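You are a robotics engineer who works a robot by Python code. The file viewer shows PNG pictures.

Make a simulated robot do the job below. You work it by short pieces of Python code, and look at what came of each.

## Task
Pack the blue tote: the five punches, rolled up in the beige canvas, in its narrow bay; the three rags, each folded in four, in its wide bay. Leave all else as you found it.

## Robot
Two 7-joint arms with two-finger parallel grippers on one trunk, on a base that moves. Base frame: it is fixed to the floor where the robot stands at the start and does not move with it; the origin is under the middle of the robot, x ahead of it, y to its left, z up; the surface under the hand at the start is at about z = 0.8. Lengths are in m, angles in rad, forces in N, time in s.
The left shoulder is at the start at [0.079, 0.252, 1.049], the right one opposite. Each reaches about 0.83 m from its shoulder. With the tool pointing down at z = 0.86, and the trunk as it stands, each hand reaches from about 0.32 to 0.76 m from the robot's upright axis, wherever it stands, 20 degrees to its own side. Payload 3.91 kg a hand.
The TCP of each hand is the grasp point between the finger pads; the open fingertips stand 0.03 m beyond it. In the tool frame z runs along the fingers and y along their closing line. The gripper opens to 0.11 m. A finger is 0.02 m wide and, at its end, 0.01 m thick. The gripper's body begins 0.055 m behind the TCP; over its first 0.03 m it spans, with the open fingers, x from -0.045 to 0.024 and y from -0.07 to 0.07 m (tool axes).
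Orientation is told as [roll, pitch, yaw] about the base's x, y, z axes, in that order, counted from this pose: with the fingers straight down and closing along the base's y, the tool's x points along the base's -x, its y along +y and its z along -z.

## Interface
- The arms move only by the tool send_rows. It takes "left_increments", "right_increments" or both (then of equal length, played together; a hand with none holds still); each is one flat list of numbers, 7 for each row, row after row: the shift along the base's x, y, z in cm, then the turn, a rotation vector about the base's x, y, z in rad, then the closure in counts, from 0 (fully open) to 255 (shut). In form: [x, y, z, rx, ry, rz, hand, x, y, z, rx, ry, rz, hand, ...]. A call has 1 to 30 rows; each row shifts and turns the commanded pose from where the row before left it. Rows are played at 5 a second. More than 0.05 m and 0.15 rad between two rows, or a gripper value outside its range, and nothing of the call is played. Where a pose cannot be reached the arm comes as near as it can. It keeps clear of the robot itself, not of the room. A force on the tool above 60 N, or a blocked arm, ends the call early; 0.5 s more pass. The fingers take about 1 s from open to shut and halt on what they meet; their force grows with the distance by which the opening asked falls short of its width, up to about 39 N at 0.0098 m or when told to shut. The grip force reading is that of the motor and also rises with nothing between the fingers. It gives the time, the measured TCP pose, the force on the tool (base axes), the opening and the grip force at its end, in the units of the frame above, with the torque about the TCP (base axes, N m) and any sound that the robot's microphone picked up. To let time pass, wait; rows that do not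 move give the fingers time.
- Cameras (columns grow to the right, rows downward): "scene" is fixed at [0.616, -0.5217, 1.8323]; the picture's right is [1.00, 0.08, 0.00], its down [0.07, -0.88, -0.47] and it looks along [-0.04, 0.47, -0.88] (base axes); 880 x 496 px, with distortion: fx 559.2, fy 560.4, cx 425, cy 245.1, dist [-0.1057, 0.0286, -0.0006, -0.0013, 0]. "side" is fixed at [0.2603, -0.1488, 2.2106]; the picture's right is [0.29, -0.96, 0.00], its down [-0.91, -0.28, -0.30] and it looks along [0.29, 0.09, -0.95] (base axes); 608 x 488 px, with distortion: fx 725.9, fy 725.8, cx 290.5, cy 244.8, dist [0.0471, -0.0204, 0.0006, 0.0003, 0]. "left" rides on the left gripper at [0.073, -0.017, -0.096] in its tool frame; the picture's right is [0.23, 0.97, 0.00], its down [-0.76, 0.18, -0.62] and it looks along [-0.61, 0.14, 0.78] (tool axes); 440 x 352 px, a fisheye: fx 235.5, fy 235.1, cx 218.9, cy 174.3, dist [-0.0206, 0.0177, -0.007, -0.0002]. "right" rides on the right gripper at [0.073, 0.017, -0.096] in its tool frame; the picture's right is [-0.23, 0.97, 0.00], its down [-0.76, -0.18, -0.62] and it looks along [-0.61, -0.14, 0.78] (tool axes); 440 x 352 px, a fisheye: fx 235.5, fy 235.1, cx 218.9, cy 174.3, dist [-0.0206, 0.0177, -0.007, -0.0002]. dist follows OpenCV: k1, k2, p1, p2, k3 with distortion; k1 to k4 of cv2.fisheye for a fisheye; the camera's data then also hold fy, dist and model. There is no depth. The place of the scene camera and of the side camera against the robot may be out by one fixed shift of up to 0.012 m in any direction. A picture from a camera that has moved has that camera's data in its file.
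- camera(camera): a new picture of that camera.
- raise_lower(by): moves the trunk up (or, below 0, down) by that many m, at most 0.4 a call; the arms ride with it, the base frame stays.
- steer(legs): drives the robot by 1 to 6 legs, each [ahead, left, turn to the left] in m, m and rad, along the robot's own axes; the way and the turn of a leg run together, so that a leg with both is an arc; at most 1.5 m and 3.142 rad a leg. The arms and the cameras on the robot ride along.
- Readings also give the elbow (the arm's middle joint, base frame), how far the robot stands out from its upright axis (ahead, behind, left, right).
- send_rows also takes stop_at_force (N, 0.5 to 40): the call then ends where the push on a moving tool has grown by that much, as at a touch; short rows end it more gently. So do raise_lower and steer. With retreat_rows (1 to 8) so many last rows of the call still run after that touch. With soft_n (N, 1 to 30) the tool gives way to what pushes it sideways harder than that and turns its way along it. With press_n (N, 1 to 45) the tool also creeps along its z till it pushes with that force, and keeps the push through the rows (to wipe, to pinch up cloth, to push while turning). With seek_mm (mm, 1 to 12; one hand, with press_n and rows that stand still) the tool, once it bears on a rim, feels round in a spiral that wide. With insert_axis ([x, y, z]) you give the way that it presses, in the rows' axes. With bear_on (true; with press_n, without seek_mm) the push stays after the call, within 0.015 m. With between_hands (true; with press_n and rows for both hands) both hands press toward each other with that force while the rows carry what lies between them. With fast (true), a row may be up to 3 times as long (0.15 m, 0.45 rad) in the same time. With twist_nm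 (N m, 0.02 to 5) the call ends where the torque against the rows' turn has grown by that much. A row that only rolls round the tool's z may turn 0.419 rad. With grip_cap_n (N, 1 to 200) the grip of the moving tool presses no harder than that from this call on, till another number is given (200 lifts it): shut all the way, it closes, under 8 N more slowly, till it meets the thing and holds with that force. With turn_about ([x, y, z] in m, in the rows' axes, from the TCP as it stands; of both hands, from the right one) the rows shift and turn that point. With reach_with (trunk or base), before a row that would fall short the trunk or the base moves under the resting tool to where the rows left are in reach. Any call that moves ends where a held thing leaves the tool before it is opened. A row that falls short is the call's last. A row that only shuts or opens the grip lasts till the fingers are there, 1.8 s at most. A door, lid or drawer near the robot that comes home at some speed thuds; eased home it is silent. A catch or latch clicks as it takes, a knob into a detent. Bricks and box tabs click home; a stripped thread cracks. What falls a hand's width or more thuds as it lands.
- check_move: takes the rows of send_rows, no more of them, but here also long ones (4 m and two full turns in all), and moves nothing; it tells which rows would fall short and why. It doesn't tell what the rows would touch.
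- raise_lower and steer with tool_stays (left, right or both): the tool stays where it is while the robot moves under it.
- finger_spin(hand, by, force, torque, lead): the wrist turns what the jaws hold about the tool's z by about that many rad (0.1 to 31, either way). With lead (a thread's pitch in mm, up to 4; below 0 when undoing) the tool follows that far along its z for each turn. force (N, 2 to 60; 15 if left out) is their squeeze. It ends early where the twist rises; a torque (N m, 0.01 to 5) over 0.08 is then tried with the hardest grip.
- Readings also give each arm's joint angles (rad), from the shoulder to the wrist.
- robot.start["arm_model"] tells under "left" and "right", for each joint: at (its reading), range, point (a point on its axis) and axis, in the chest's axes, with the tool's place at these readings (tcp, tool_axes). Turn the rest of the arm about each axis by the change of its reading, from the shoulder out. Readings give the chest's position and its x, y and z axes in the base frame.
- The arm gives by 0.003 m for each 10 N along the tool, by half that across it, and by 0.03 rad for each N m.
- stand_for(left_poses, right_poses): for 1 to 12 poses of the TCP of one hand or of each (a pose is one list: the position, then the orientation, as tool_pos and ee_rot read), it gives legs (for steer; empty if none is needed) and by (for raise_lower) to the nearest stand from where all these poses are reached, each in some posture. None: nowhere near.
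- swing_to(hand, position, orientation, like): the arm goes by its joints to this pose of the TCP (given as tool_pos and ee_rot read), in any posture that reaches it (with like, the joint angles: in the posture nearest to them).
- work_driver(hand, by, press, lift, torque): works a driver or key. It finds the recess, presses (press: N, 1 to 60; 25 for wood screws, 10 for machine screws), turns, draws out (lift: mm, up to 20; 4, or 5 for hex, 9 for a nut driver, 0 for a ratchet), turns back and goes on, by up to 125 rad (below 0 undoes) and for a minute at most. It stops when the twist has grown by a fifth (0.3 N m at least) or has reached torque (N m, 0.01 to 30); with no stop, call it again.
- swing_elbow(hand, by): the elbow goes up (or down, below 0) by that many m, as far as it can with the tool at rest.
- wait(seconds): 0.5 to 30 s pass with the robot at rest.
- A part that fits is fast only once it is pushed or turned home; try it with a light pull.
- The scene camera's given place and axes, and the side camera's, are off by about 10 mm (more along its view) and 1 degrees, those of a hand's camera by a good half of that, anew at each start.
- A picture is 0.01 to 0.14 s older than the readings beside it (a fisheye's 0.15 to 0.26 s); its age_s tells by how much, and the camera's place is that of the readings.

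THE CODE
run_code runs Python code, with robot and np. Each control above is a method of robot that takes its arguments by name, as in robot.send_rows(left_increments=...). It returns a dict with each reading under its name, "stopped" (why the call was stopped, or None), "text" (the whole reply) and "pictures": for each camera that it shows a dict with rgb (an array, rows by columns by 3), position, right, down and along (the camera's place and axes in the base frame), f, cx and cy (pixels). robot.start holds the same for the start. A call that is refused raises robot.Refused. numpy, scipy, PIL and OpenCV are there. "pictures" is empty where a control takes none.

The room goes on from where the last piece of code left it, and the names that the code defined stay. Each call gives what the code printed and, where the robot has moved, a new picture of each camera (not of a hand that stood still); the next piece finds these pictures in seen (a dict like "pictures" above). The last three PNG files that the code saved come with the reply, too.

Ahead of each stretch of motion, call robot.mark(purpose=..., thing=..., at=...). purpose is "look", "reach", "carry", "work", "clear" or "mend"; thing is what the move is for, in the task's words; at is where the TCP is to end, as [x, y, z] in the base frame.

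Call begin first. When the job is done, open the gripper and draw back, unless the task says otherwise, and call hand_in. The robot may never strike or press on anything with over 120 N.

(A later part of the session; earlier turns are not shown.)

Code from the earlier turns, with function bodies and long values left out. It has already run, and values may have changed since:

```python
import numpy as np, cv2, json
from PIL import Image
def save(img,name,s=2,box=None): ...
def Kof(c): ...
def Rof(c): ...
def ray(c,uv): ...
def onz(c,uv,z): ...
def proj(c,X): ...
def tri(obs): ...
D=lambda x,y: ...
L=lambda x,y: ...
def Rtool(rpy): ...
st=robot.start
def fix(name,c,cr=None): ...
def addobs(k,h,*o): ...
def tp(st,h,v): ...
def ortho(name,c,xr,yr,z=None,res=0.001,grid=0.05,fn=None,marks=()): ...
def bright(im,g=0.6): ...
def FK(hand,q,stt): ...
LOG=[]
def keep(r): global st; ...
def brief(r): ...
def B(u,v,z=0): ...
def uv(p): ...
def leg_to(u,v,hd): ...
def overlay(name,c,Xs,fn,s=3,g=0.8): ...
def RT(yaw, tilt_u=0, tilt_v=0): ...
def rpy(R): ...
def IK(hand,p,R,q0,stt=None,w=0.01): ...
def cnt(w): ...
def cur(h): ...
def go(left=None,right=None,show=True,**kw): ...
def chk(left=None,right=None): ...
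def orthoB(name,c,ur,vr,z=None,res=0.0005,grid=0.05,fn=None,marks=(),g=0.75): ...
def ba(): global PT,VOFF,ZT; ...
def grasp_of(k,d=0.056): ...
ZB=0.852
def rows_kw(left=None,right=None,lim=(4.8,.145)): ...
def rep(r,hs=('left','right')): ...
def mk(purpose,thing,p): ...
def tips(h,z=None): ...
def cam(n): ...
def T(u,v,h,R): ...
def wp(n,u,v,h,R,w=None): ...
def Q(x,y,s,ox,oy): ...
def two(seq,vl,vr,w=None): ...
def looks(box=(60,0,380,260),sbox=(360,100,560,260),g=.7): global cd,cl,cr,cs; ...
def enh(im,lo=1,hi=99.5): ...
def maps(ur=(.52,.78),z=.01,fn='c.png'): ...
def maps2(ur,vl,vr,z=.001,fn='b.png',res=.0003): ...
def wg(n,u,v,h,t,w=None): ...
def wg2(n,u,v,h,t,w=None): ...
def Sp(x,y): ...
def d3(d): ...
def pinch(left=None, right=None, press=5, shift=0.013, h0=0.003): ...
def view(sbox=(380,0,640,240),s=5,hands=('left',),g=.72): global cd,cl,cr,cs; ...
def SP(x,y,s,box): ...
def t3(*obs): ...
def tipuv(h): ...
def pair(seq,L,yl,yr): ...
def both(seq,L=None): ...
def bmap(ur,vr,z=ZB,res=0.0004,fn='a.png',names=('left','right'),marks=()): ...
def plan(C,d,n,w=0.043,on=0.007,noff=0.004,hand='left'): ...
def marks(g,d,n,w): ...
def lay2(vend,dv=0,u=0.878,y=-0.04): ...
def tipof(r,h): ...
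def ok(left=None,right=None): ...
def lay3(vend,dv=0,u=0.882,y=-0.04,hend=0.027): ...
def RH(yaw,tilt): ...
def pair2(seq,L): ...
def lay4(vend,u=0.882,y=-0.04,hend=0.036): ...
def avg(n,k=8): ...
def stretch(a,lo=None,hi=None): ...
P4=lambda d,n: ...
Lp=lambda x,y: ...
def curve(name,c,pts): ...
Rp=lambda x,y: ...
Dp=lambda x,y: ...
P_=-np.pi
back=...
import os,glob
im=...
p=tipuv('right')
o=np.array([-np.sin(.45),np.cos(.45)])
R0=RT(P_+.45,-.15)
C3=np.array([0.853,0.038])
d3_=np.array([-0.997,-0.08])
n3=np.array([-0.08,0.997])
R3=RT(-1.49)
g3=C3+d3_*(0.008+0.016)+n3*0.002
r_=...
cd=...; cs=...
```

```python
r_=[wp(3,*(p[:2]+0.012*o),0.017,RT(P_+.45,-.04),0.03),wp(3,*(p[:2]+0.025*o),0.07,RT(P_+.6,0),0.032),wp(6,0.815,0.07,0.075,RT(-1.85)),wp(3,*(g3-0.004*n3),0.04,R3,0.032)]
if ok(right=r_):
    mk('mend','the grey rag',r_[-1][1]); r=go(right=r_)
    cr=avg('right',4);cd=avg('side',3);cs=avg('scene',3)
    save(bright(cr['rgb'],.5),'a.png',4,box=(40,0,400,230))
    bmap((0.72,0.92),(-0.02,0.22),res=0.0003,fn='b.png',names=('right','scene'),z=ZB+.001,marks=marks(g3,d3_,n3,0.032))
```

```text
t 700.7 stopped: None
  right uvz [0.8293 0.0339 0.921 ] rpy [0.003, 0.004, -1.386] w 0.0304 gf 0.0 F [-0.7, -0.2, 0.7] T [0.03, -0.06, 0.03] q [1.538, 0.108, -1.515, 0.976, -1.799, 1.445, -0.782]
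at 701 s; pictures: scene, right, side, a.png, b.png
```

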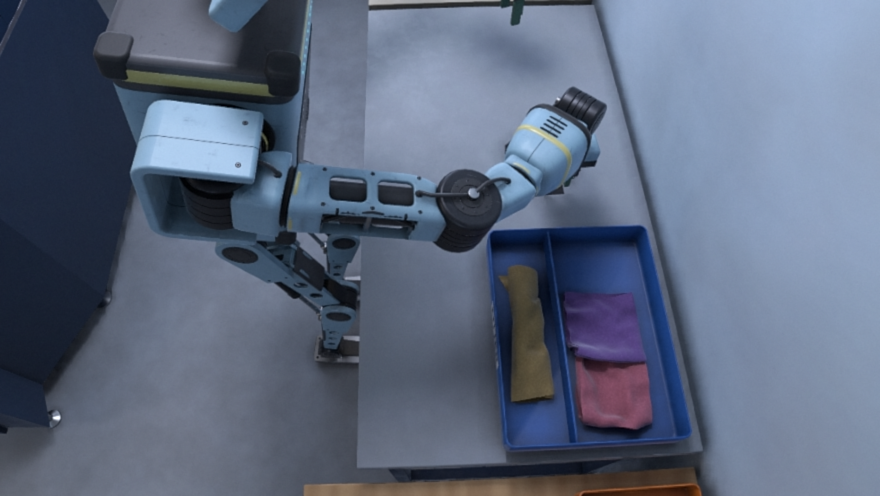

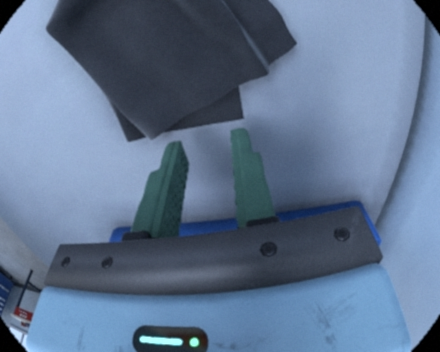

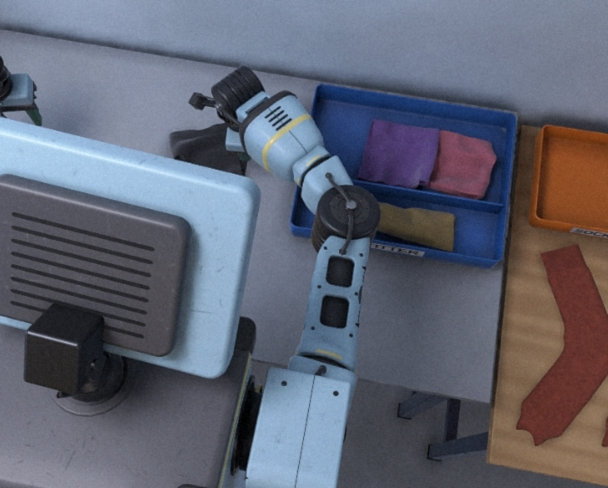

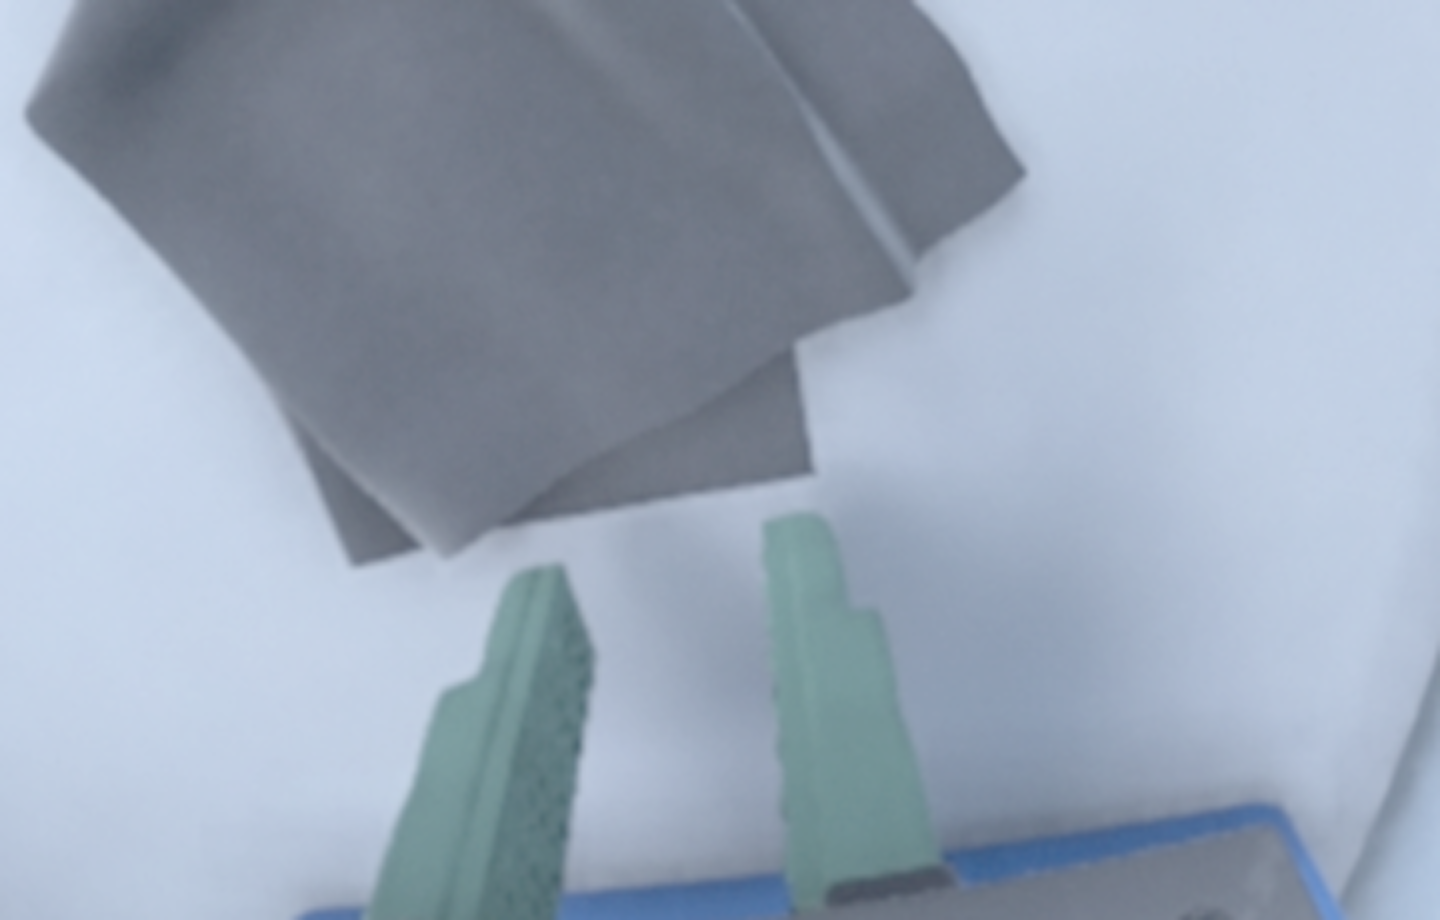

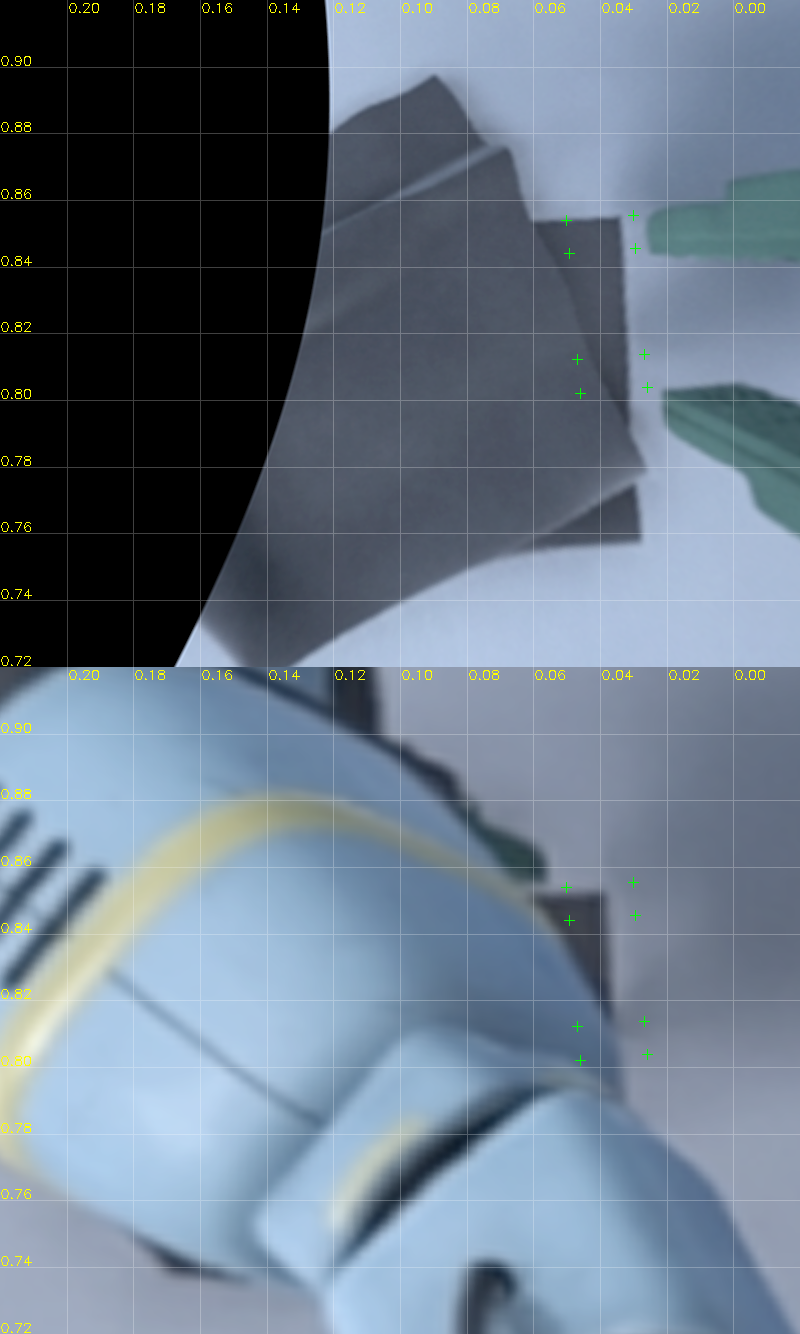

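```python
C3=np.array([0.855,0.034]); d3_=np.array([-0.998,-0.06]); n3=np.array([-0.06,0.998]); R3=RT(-1.51)
g3=C3+d3_*(0.009+0.0165)+n3*0.002
r_=[wp(3,*(g3-0.007*n3),0.006,R3,0.033),wp(2,*g3,0.003,R3)]
if ok(right=r_):
    mk('mend','the grey rag',r_[-1][1]); r=go(right=r_,show=False)
    r=go(right=[(3,None,None,None)],press_n=7,show=False)
    c0=cam('right')
    r=go(right=[(4,cur('right')[0]+.013*d3(d3_),None,0.0),(2,None,None,None)],press_n=7)
    if r['right_width']>0.001:
        r_=[wp(3,0.808,0.028,0.055,R3),wp(3,0.765,0.02,0.10,R3),wp(4,0.67,0.005,0.085,R3)]
        if ok(right=r_):
            mk('mend','the grey rag',r_[-1][1]); r=go(right=r_)
    cr=avg('right',2);cd=avg('side',3);cs=avg('scene',3)
    save(np.vstack([bright(c0['rgb'],.5)[:200],bright(cr['rgb'],.5)[:230]]),'a.png',3)
    bmap((0.62,0.92),(-0.06,0.24),res=0.0005,fn='b.png',names=('right','scene'),z=ZB+.001)
```

```text
t 704.2 stopped: None
  right uvz [0.8168 0.0344 0.8842] rpy [0.007, 0.002, -1.408] w 0.0021 gf 33.0 F [0.3, 0.4, 8.4] T [-0.01, -0.05, 0.03] q [1.48, 0.115, -1.543, 0.991, -1.834, 1.388, -0.735]
t 706.7 stopped: None
  right uvz [0.6691 0.0044 0.964 ] rpy [-0.009, -0.007, -1.417] w 0.0021 gf 32.6 F [-0.4, 0.3, 0.5] T [-0.04, -0.05, 0.04] q [1.534, 0.449, -1.518, 1.855, -1.806, 1.585, -0.222]
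at 707 s; pictures: scene, right, side, a.png, b.png
```

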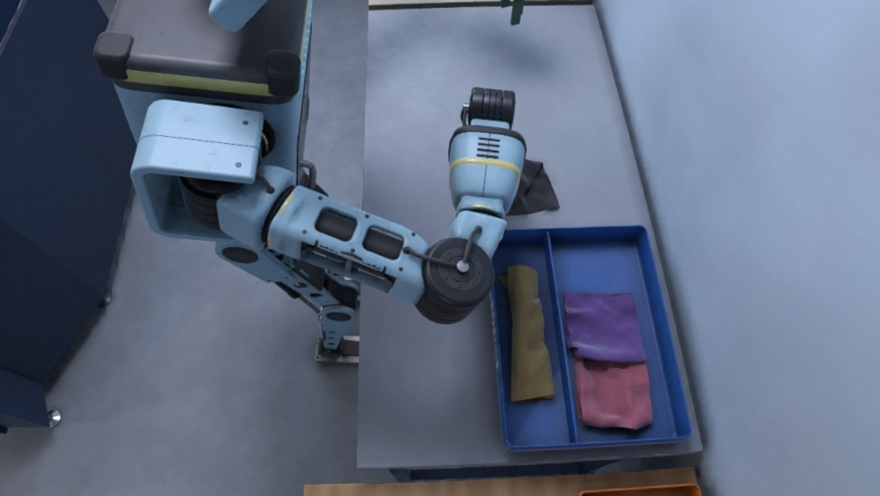

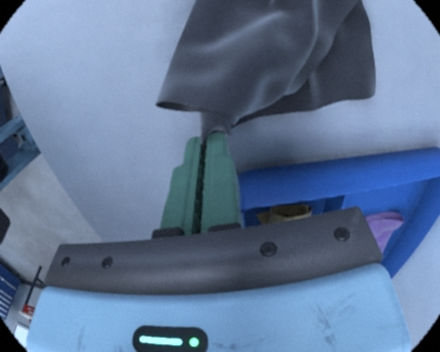

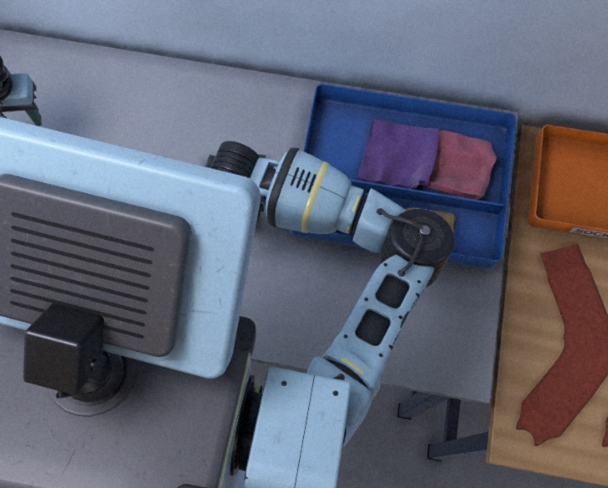

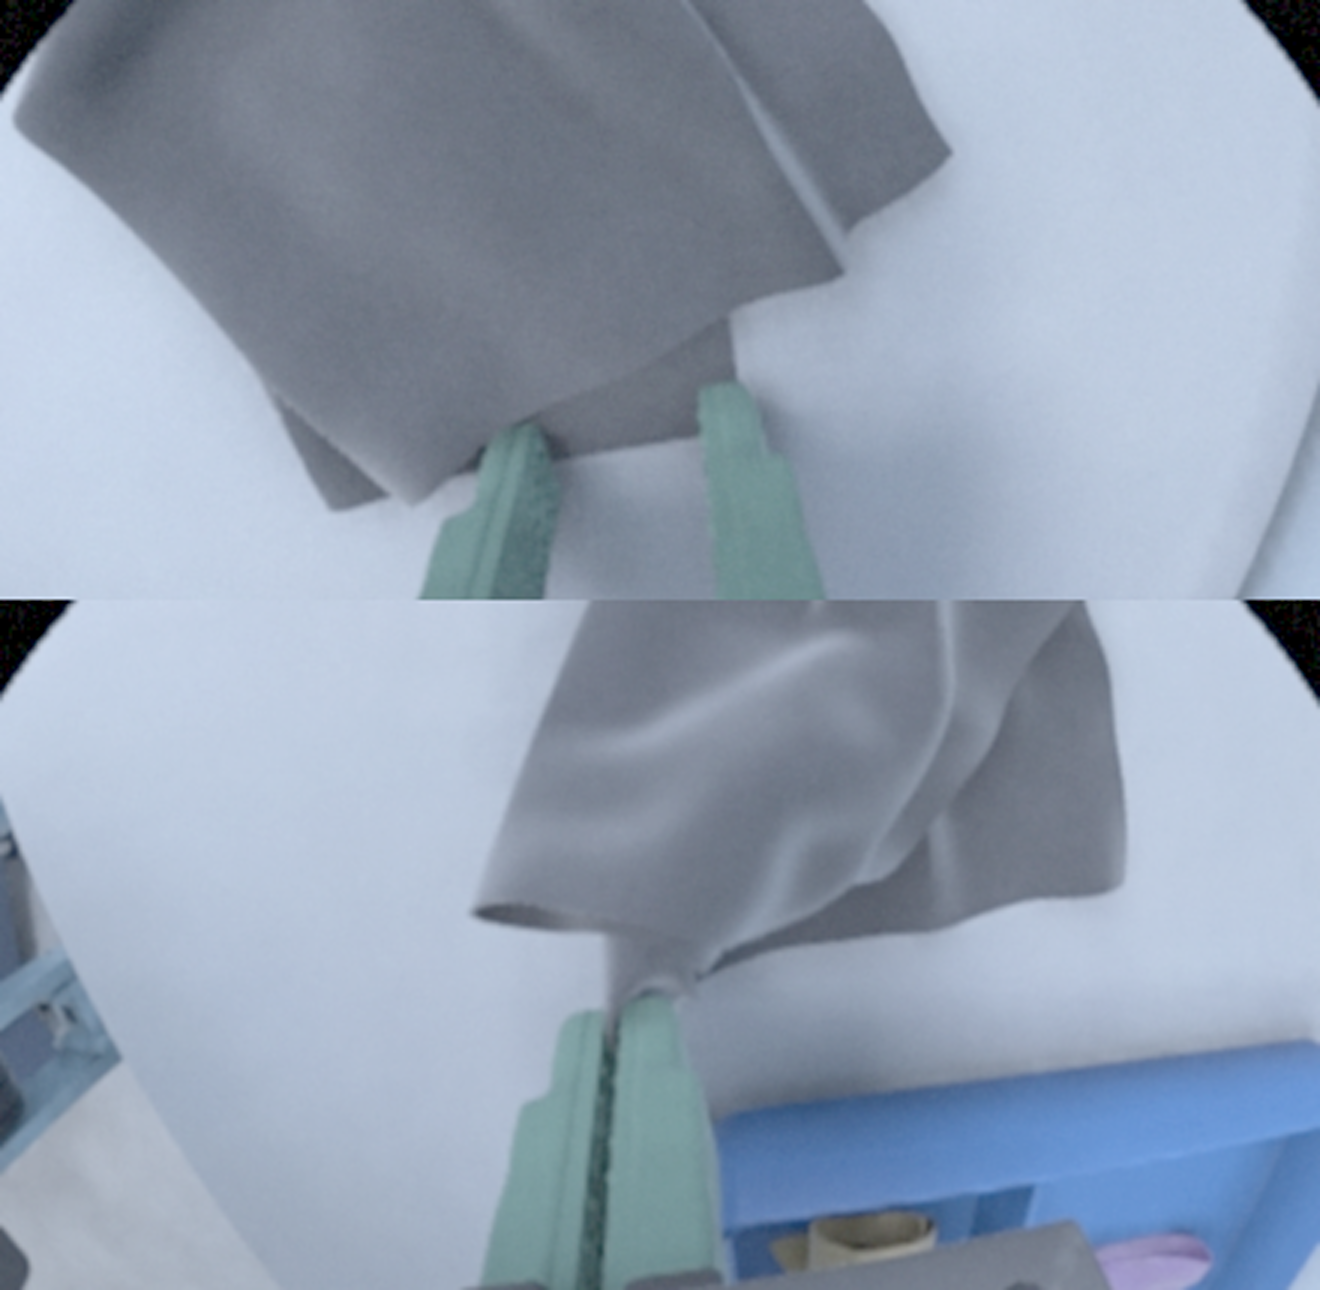

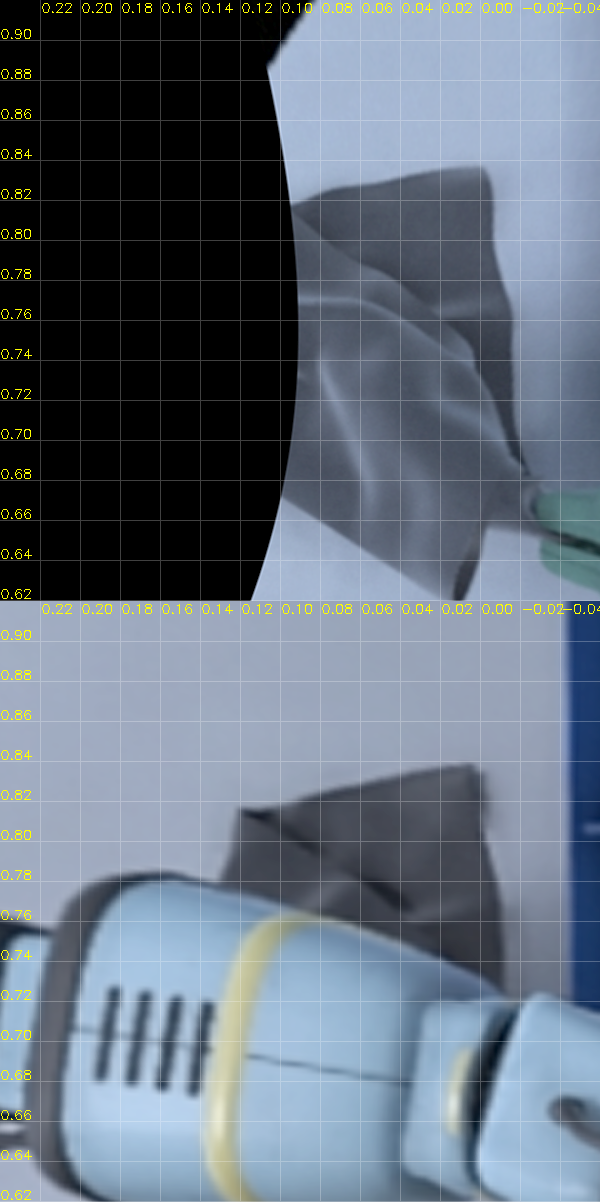

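```python
r_=[wp(6,0.61,0.02,0.075,RT(-0.8)),wp(6,0.553,0.04,0.045,RT(-0.1))]
l=[wp(6,0.76,0.27,0.11,RT(-0.55),0.043),wp(8,0.735,0.05,0.06,RT(-1.6),0.043)]
if ok(l,r_):
    mk('mend','the grey rag',l[-1][1]); r=go(l,r_)
    cr=avg('right',2);cl=avg('left',3);cs=avg('scene',3)
    save(np.vstack([bright(cl['rgb'],.5)[:220],bright(cr['rgb'],.5)[:230]]),'a.png',3)
    bmap((0.60,0.84),(-0.06,0.20),res=0.0004,fn='b.png',names=('left','scene'),z=ZB+.001)
```

```text
left hand would fall short: row 10, 11, 12, 13, 14 (row 10: joint 7 at its end (1 is at the shoulder); short by 0.008 m and 0.035 rad; the last pose is in reach with the trunk moved by -0.15 m; with reach_with the robot looks for a place from which the rows are in reach)
at 707 s; pictures: scene, side
```

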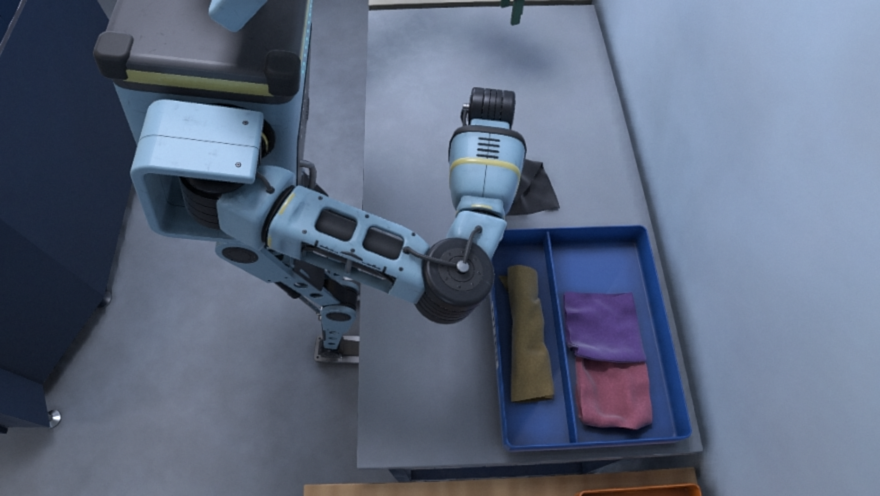

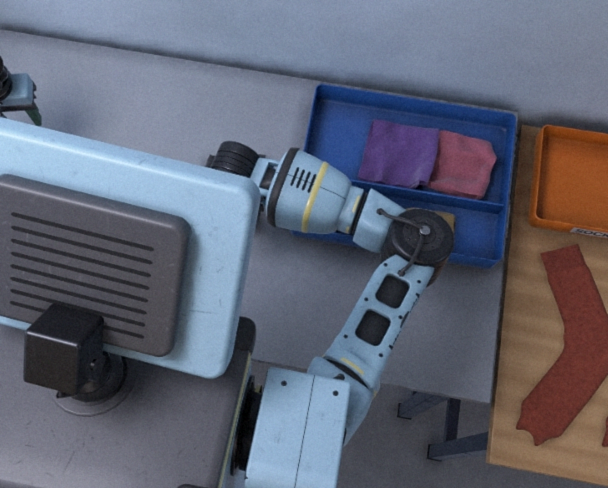

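```python
am=robot.start['arm_model']
for h in ('left','right'):
    j=am[h]; 
    print(h,[x['range'] for x in j['joints']] if isinstance(j,dict) and 'joints' in j else str(j)[:900])
print(st['left_joint angles'],tipuv('left'))
for y in (1.55,1.3,-0.9,-1.1):
    l=[wp(6,0.76,0.27,0.11,RT(0.3+(y-.3)*.45),0.043),wp(8,0.735,0.05,0.06,RT(y),0.043),wp(3,0.725,0.02,0.002,RT(y),0.043)]
    print(y,ok(l,r_+[(5,None,None,None)]))
```

```text
left {'at': [2.75326, 0.67248, -1.67901, 1.64253, -1.07442, 1.80834, -2.1286], 'range': [[-1.15192, 2.96706], [-0.40143, 2.56563], [-2.56563, 2.56563], [0.03491, 2.51327], [-2.86234, 2.86234], [-2.00713, 2.00713], [-3.00197, 3.00197]], 'point': [[0.02, 0.182, 0.0], [0.02, 0.252, 0.0], [0.0496, 0.3142, 0.0723], [0.1286, 0.436, 0.2569], [0.1689, 0.3723, 0.3268], [0.2341, 0.2009, 0.4269], [0.264, 0.2011, 0.3807]], 'axis': [[0.0, -1.0, 0.0], [-0.9255, 0.0, 0.3787], [-0.2962, -0.623, -0.724], [0.8947, 0.0844, -0.4387], [-0.3123, 0.8204, -0.479], [0.707, 0.5375, 0.4596], [-0.5432, -0.0034, 0.8396]], 'slides': [False, False, False, False, False, False, False], 'tcp': [0.3374, 0.2016, 0.2674], 'tool_axes': [[-0.8395, -0.0098, -0.5432], [-0.01, 0.9999, -0.0025], [0.5432, 0.0034, -0.8396]]}
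right {'at': [2.42479, 0.05725, 1.40761, 1.5235, 1.30743, 1.72578, 1.52018], 'range': [[-1.15192, 2.96706], [-0.40143, 2.56563], [-2.56563, 2.56563], [0.03491, 2.51327], [-2.86234, 2.86234], [-2.00713, 2.00713], [-3.00197, 3.00197]], 'point': [[0.02, -0.182, 0.0], [0.02, -0.252, 0.0], [0.0855, -0.2577, 0.0751], [0.2335, -0.3006, 0.2524], [0.2408, -0.3979, 0.2847], [0.2139, -0.604, 0.3055], [0.2444, -0.604, 0.2597]], 'axis': [[0.0, -1.0, 0.0], [0.7539, 0.0, -0.657], [0.656, -0.0572, 0.7526], [0.7377, -0.1622, -0.6553], [-0.1284, -0.9867, 0.0997], [0.832, -0.0525, 0.5523], [0.5531, 0.0003, -0.8331]], 'slides': [False, False, False, False, False, False, False], 'tcp': [0.319, -0.604, 0.1472], 'tool_axes': [[-0.8331, 0.0019, -0.5531], [0.0014, 1.0, 0.0013], [0.5531, 0.0003, -0.8331]]}
[2.087, 0.941, -2.135, 1.592, -1.401, 1.251, -2.271] [0.76   0.4501 0.1207]
1.55 True
1.3 True
-0.9 True
-1.1 True
at 707 s; pictures: scene, side
```

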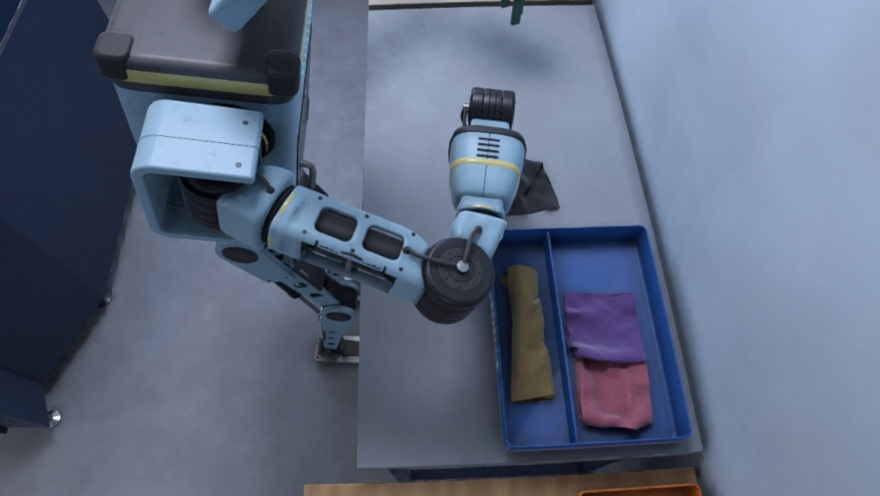

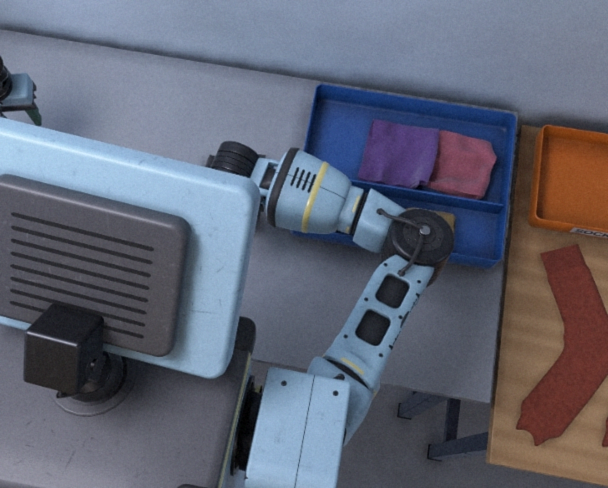

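```python
r_=[wp(6,0.61,0.02,0.075,RT(-0.8)),wp(6,0.553,0.04,0.045,RT(-0.1)),(2,None,None,None)]
l=[wp(6,0.77,0.28,0.11,RT(0.8),0.043),wp(8,0.74,0.03,0.06,RT(1.55),0.043)]
if ok(l,r_):
    mk('mend','the grey rag',l[-1][1]); r=go(l,r_)
    cr=avg('right',2);cl=avg('left',3);cs=avg('scene',3)
    save(np.vstack([bright(cl['rgb'],.5)[:220],bright(cr['rgb'],.5)[:230]]),'a.png',3)
    bmap((0.60,0.84),(-0.06,0.20),res=0.0004,fn='b.png',names=('left','scene'),z=ZB+.001)
```

```text
t 710.2 stopped: None
  left uvz [0.7399 0.0293 0.9412] rpy [0.0, -0.002, 1.654] w 0.0421 gf 0.1 F [0.1, 0.1, 0.1] T [-0.02, 0.02, -0.01] q [1.885, -0.056, -2.063, 1.253, -1.309, 1.136, -0.361]
  right uvz [0.5535 0.0394 0.9268] rpy [0.004, 0.004, 0.002] w 0.0021 gf 32.2 F [-0.5, 0.1, 0.3] T [-0.01, -0.04, -0.02] q [1.531, 0.361, -1.728, 2.131, -1.911, 1.492, -1.241]
at 711 s; pictures: scene, right, left, side, a.png, b.png
```

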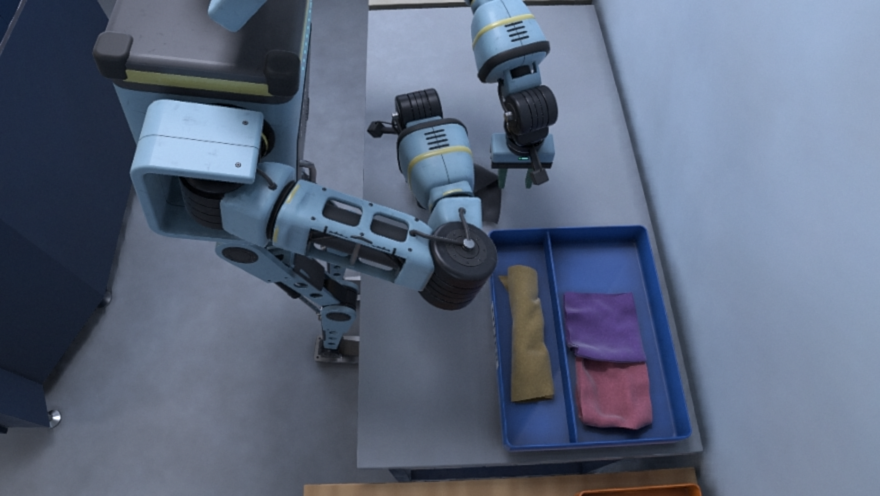

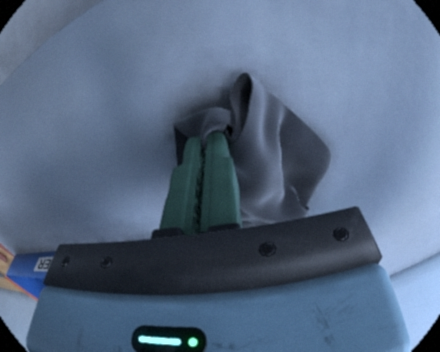

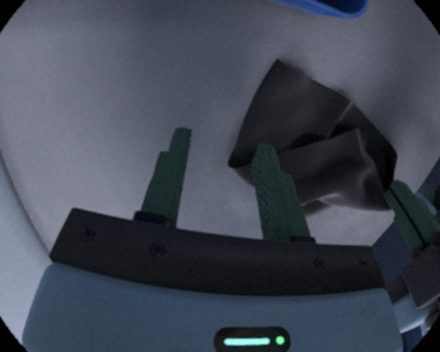

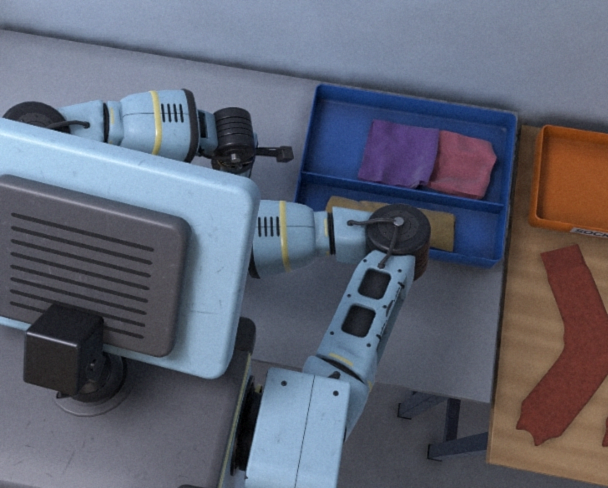

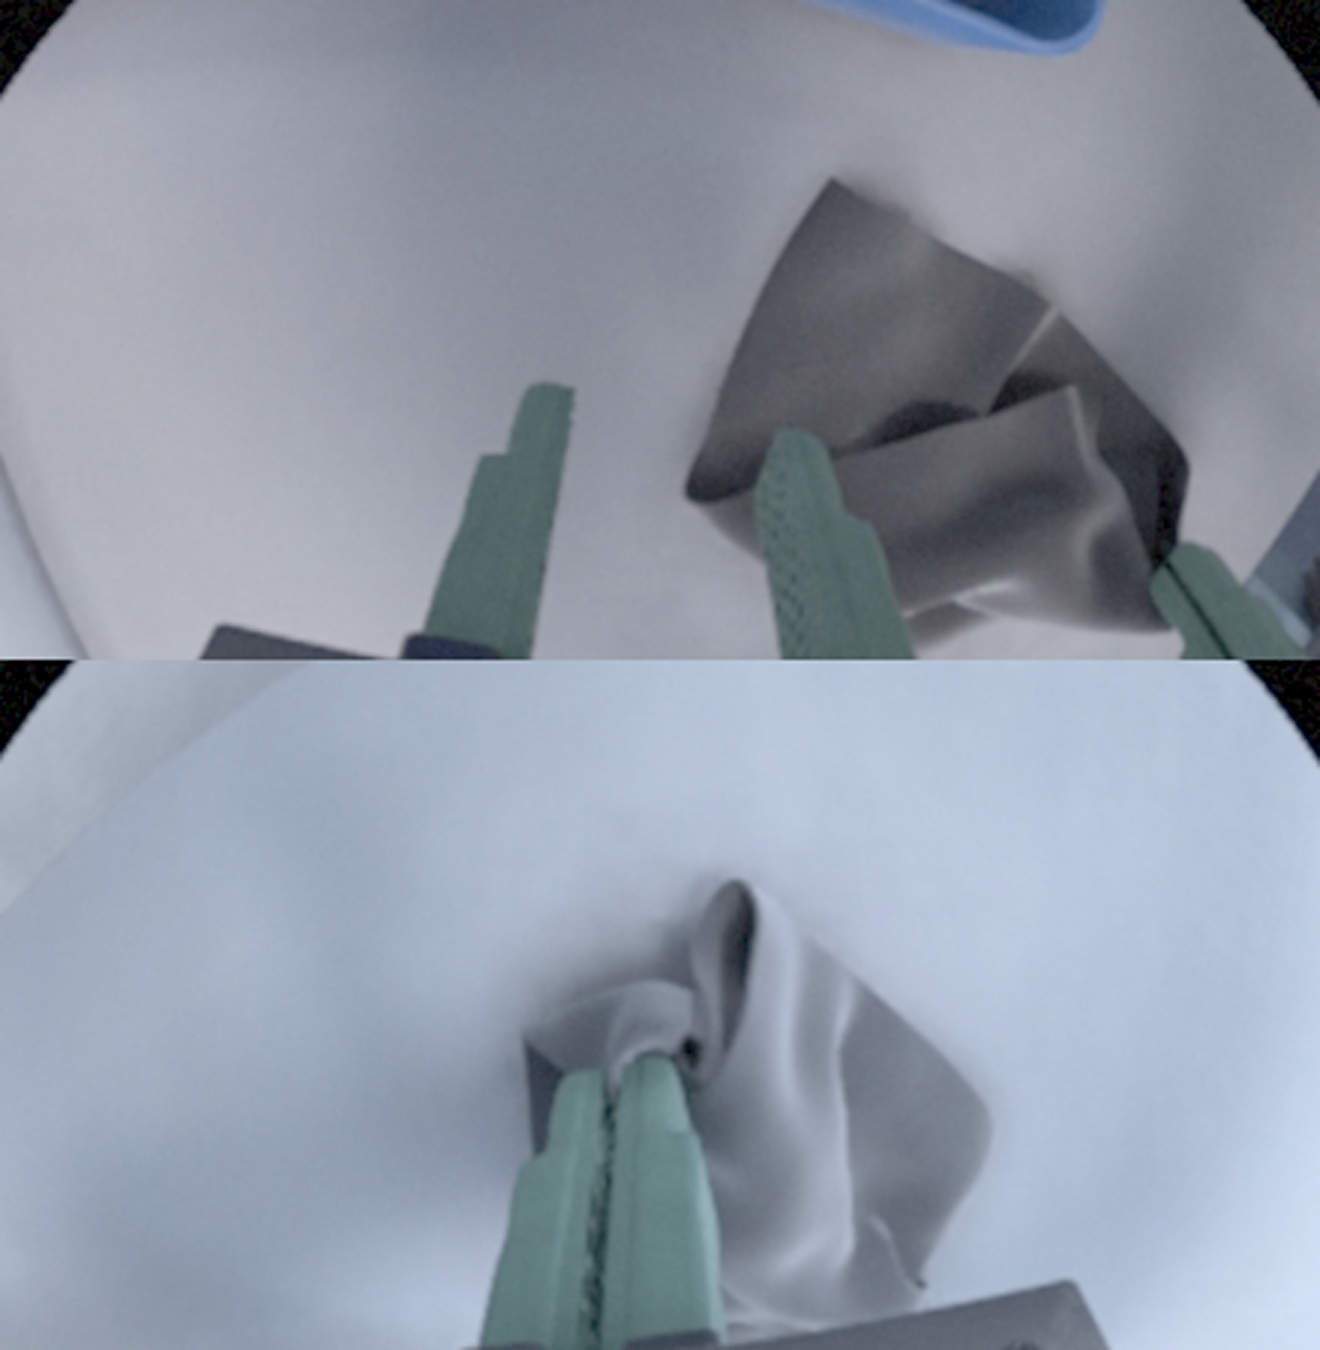

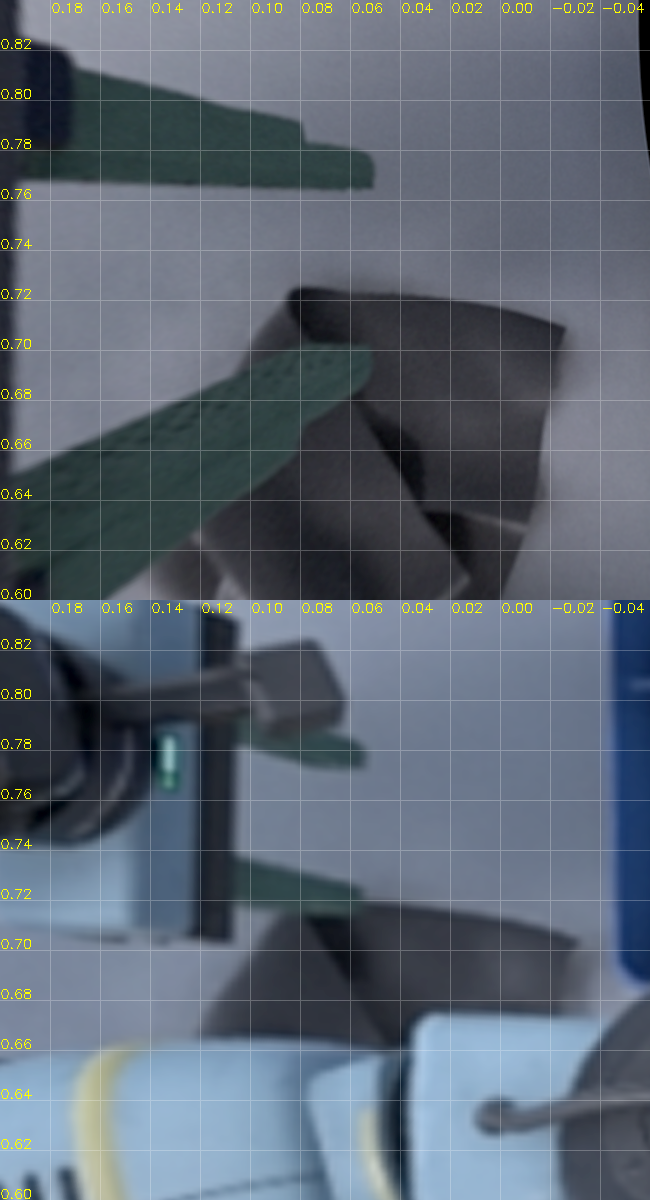

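```python
gP,_,dP,nP,yP=plan((0.709,-0.026),(-0.983,0.183),(0,1),noff=0.004,on=0.008); RP=RT(yP+np.pi); print(gP,yP+np.pi)
l=[wp(3,*gP,0.035,RP,0.043)]; r_=[wp(3,0.532,0.043,0.05,RT(0.2))]
if ok(l+[wp(3,*gP,0.002,RP),wp(2,*(gP+.012*dP),0.002,RP)],r_+[(5,None,None,None)]):
    mk('mend','the grey rag',T(*gP,0.002,RP)); r=go(l,r_)
    cr=avg('right',2);cl=avg('left',3);cs=avg('scene',3)
    save(bright(cl['rgb'],.5)[:220],'a.png',3)
    bmap((0.60,0.76),(-0.07,0.10),res=0.00025,fn='b.png',names=('left',),z=ZB+.001,marks=marks(gP,dP,nP,0.043))
```

```text
[ 0.6807 -0.0167] 1.386738540118508
t 716.3 stopped: None
  left uvz [ 0.6803 -0.0168  0.9171] rpy [-0.002, 0.004, 1.487] w 0.0421 gf 0.1 F [0.0, 0.3, -0.2] T [-0.03, 0.02, 0.0] q [1.868, -0.161, -2.093, 1.337, -1.356, 1.07, -0.332]
  right uvz [0.5314 0.0434 0.9318] rpy [0.002, 0.002, 0.302] w 0.0021 gf 32.0 F [-0.3, -0.1, -0.1] T [0.02, -0.02, -0.02] q [1.557, 0.332, -1.761, 2.185, -1.908, 1.485, -1.452]
at 717 s; pictures: scene, right, left, side, a.png, b.png
```

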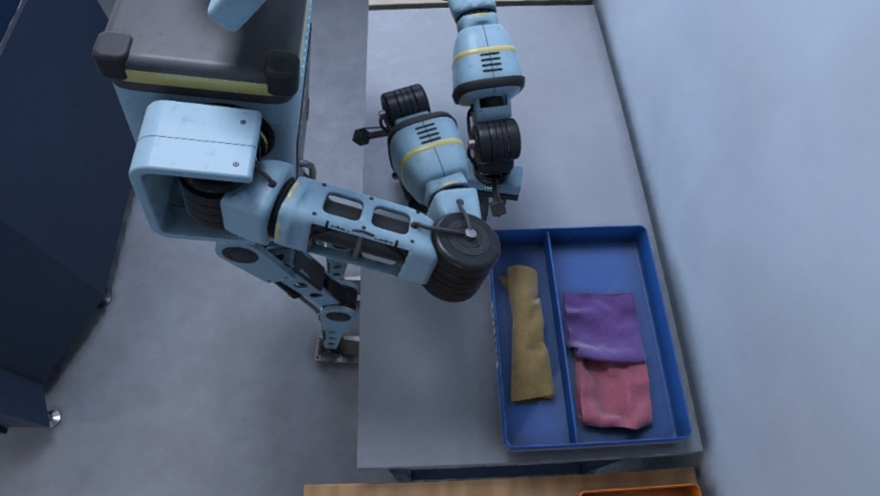

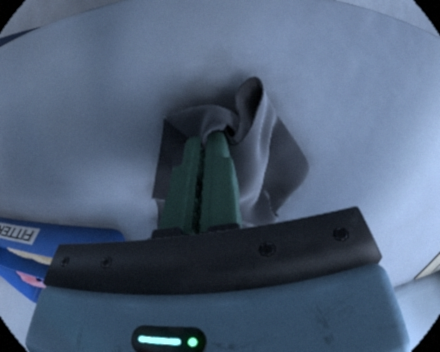

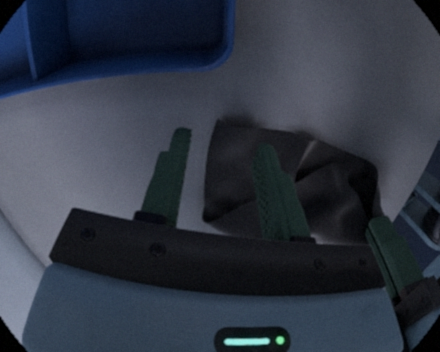

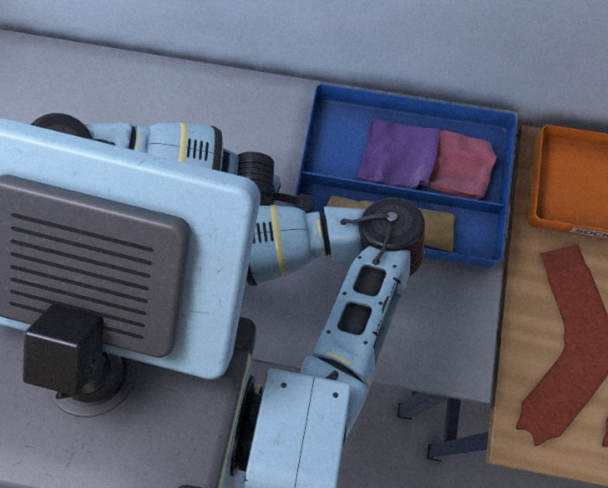

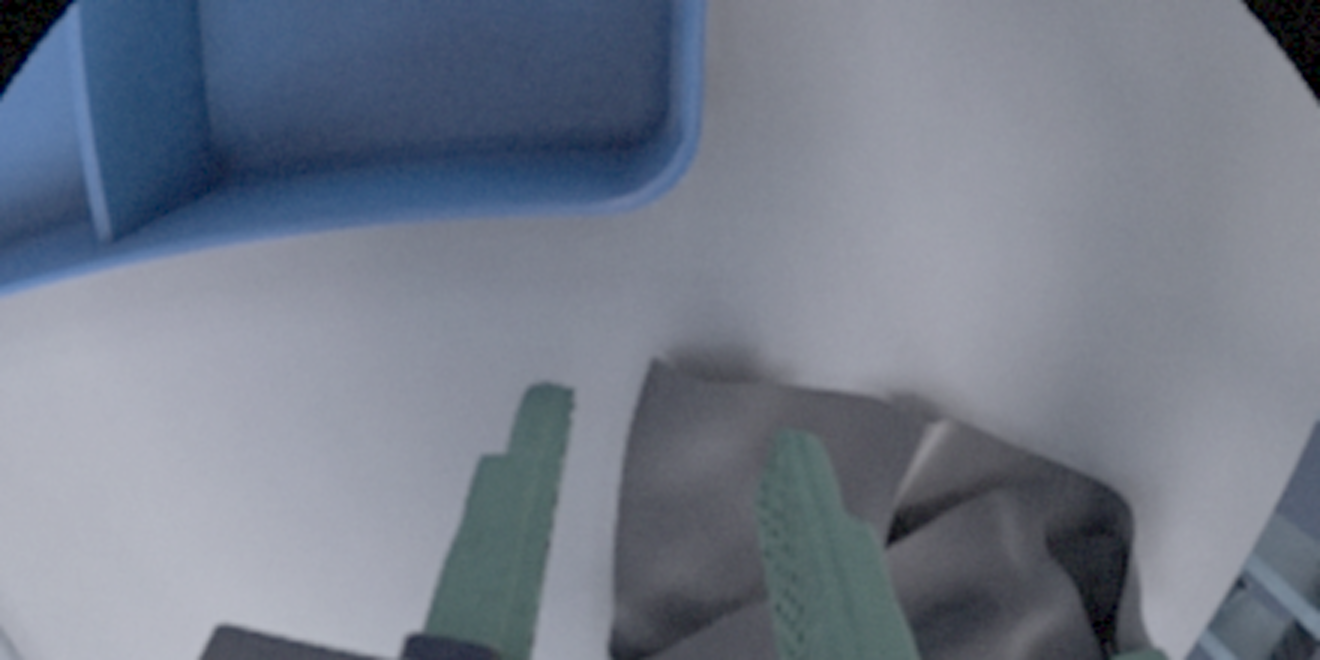

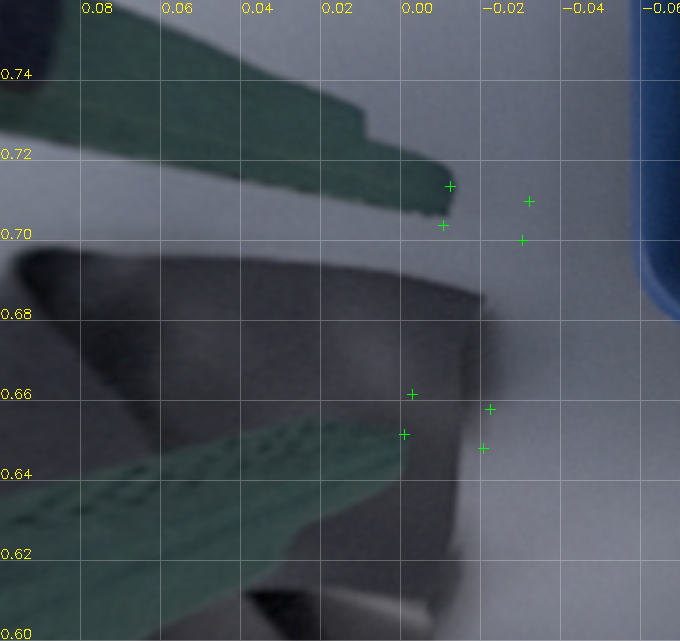

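```python
gP,_,dP,nP,yP=plan((0.6865,-0.019),(-0.995,0.1),(0,1),noff=0.005,on=0.008); RP=RT(yP+np.pi); print(gP,yP+np.pi)
l=[wp(2,*gP,0.02,RP,0.043),wp(2,*gP,0.002,RP)]
if ok(l+[wp(2,*(gP+.008*dP),0.002,RP)]):
    mk('mend','the grey rag',T(*gP,0.002,RP)); r=go(l,show=False)
    r=go(left=[(3,None,None,None)],press_n=7,show=False)
    r=go(left=[(4,cur('left')[0]+0.008*d3(dP),None,0.0),(2,None,None,None)],press_n=7)
    print(tipuv('left'),tipuv('right'))
    L=0.175
    seq=[(3,(0.61,0.03,0.09),(0.97,-0.24,0),RT(1.5),RT(0.25)),(4,(0.61,0.08,0.18),(0.9,0.43,0),RT(1.95),RT(0.45)),(4,(0.59,0.125,0.26),(0.45,0.89,0),RT(2.45),RT(0.65)),(4,(0.55,0.14,0.305),(0,1,0),RT(2.9),RT(0.8))]
    l,r_=pair2(seq,L)
    if r['left_width']>0.001 and ok(l,r_):
        mk('mend','the grey rag',r_[-1][1]); r=go(l,r_)
cr=cam('right');cl=cam('left');cs=cam('scene')
save(np.vstack([bright(cl['rgb'],.5)[:240],bright(cr['rgb'],.5)[:240]]),'a.png',3)
```

```text
[ 0.6576 -0.0111] 1.4706301619069713
t 721.2 stopped: None
  left uvz [ 0.6507 -0.0096  0.882 ] rpy [-0.007, -0.002, 1.57] w 0.0023 gf 38.7 F [1.1, 0.4, 6.8] T [0.05, 0.05, -0.01] q [1.834, -0.168, -2.154, 1.426, -1.435, 0.997, -0.129]
[ 0.6509 -0.0096  0.    ] [0.5316 0.0436 0.0497]
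t 724.8 stopped: None
  left uvz [0.5495 0.2346 1.1838] rpy [0.002, 0.004, 2.997] w 0.0021 gf 39.5 F [0.3, 0.1, -0.6] T [-0.07, 0.02, -0.03] q [2.662, 0.721, -1.984, 2.328, -0.967, 1.318, 1.147]
  right uvz [0.5505 0.0524 1.1867] rpy [-0.001, -0.004, 0.903] w 0.0021 gf 32.3 F [-0.5, 0.7, -0.2] T [-0.02, -0.02, -0.01] q [2.026, 0.3, -1.325, 2.089, -1.225, 1.726, -2.098]
at 725 s; pictures: scene, right, left, side, a.png
```

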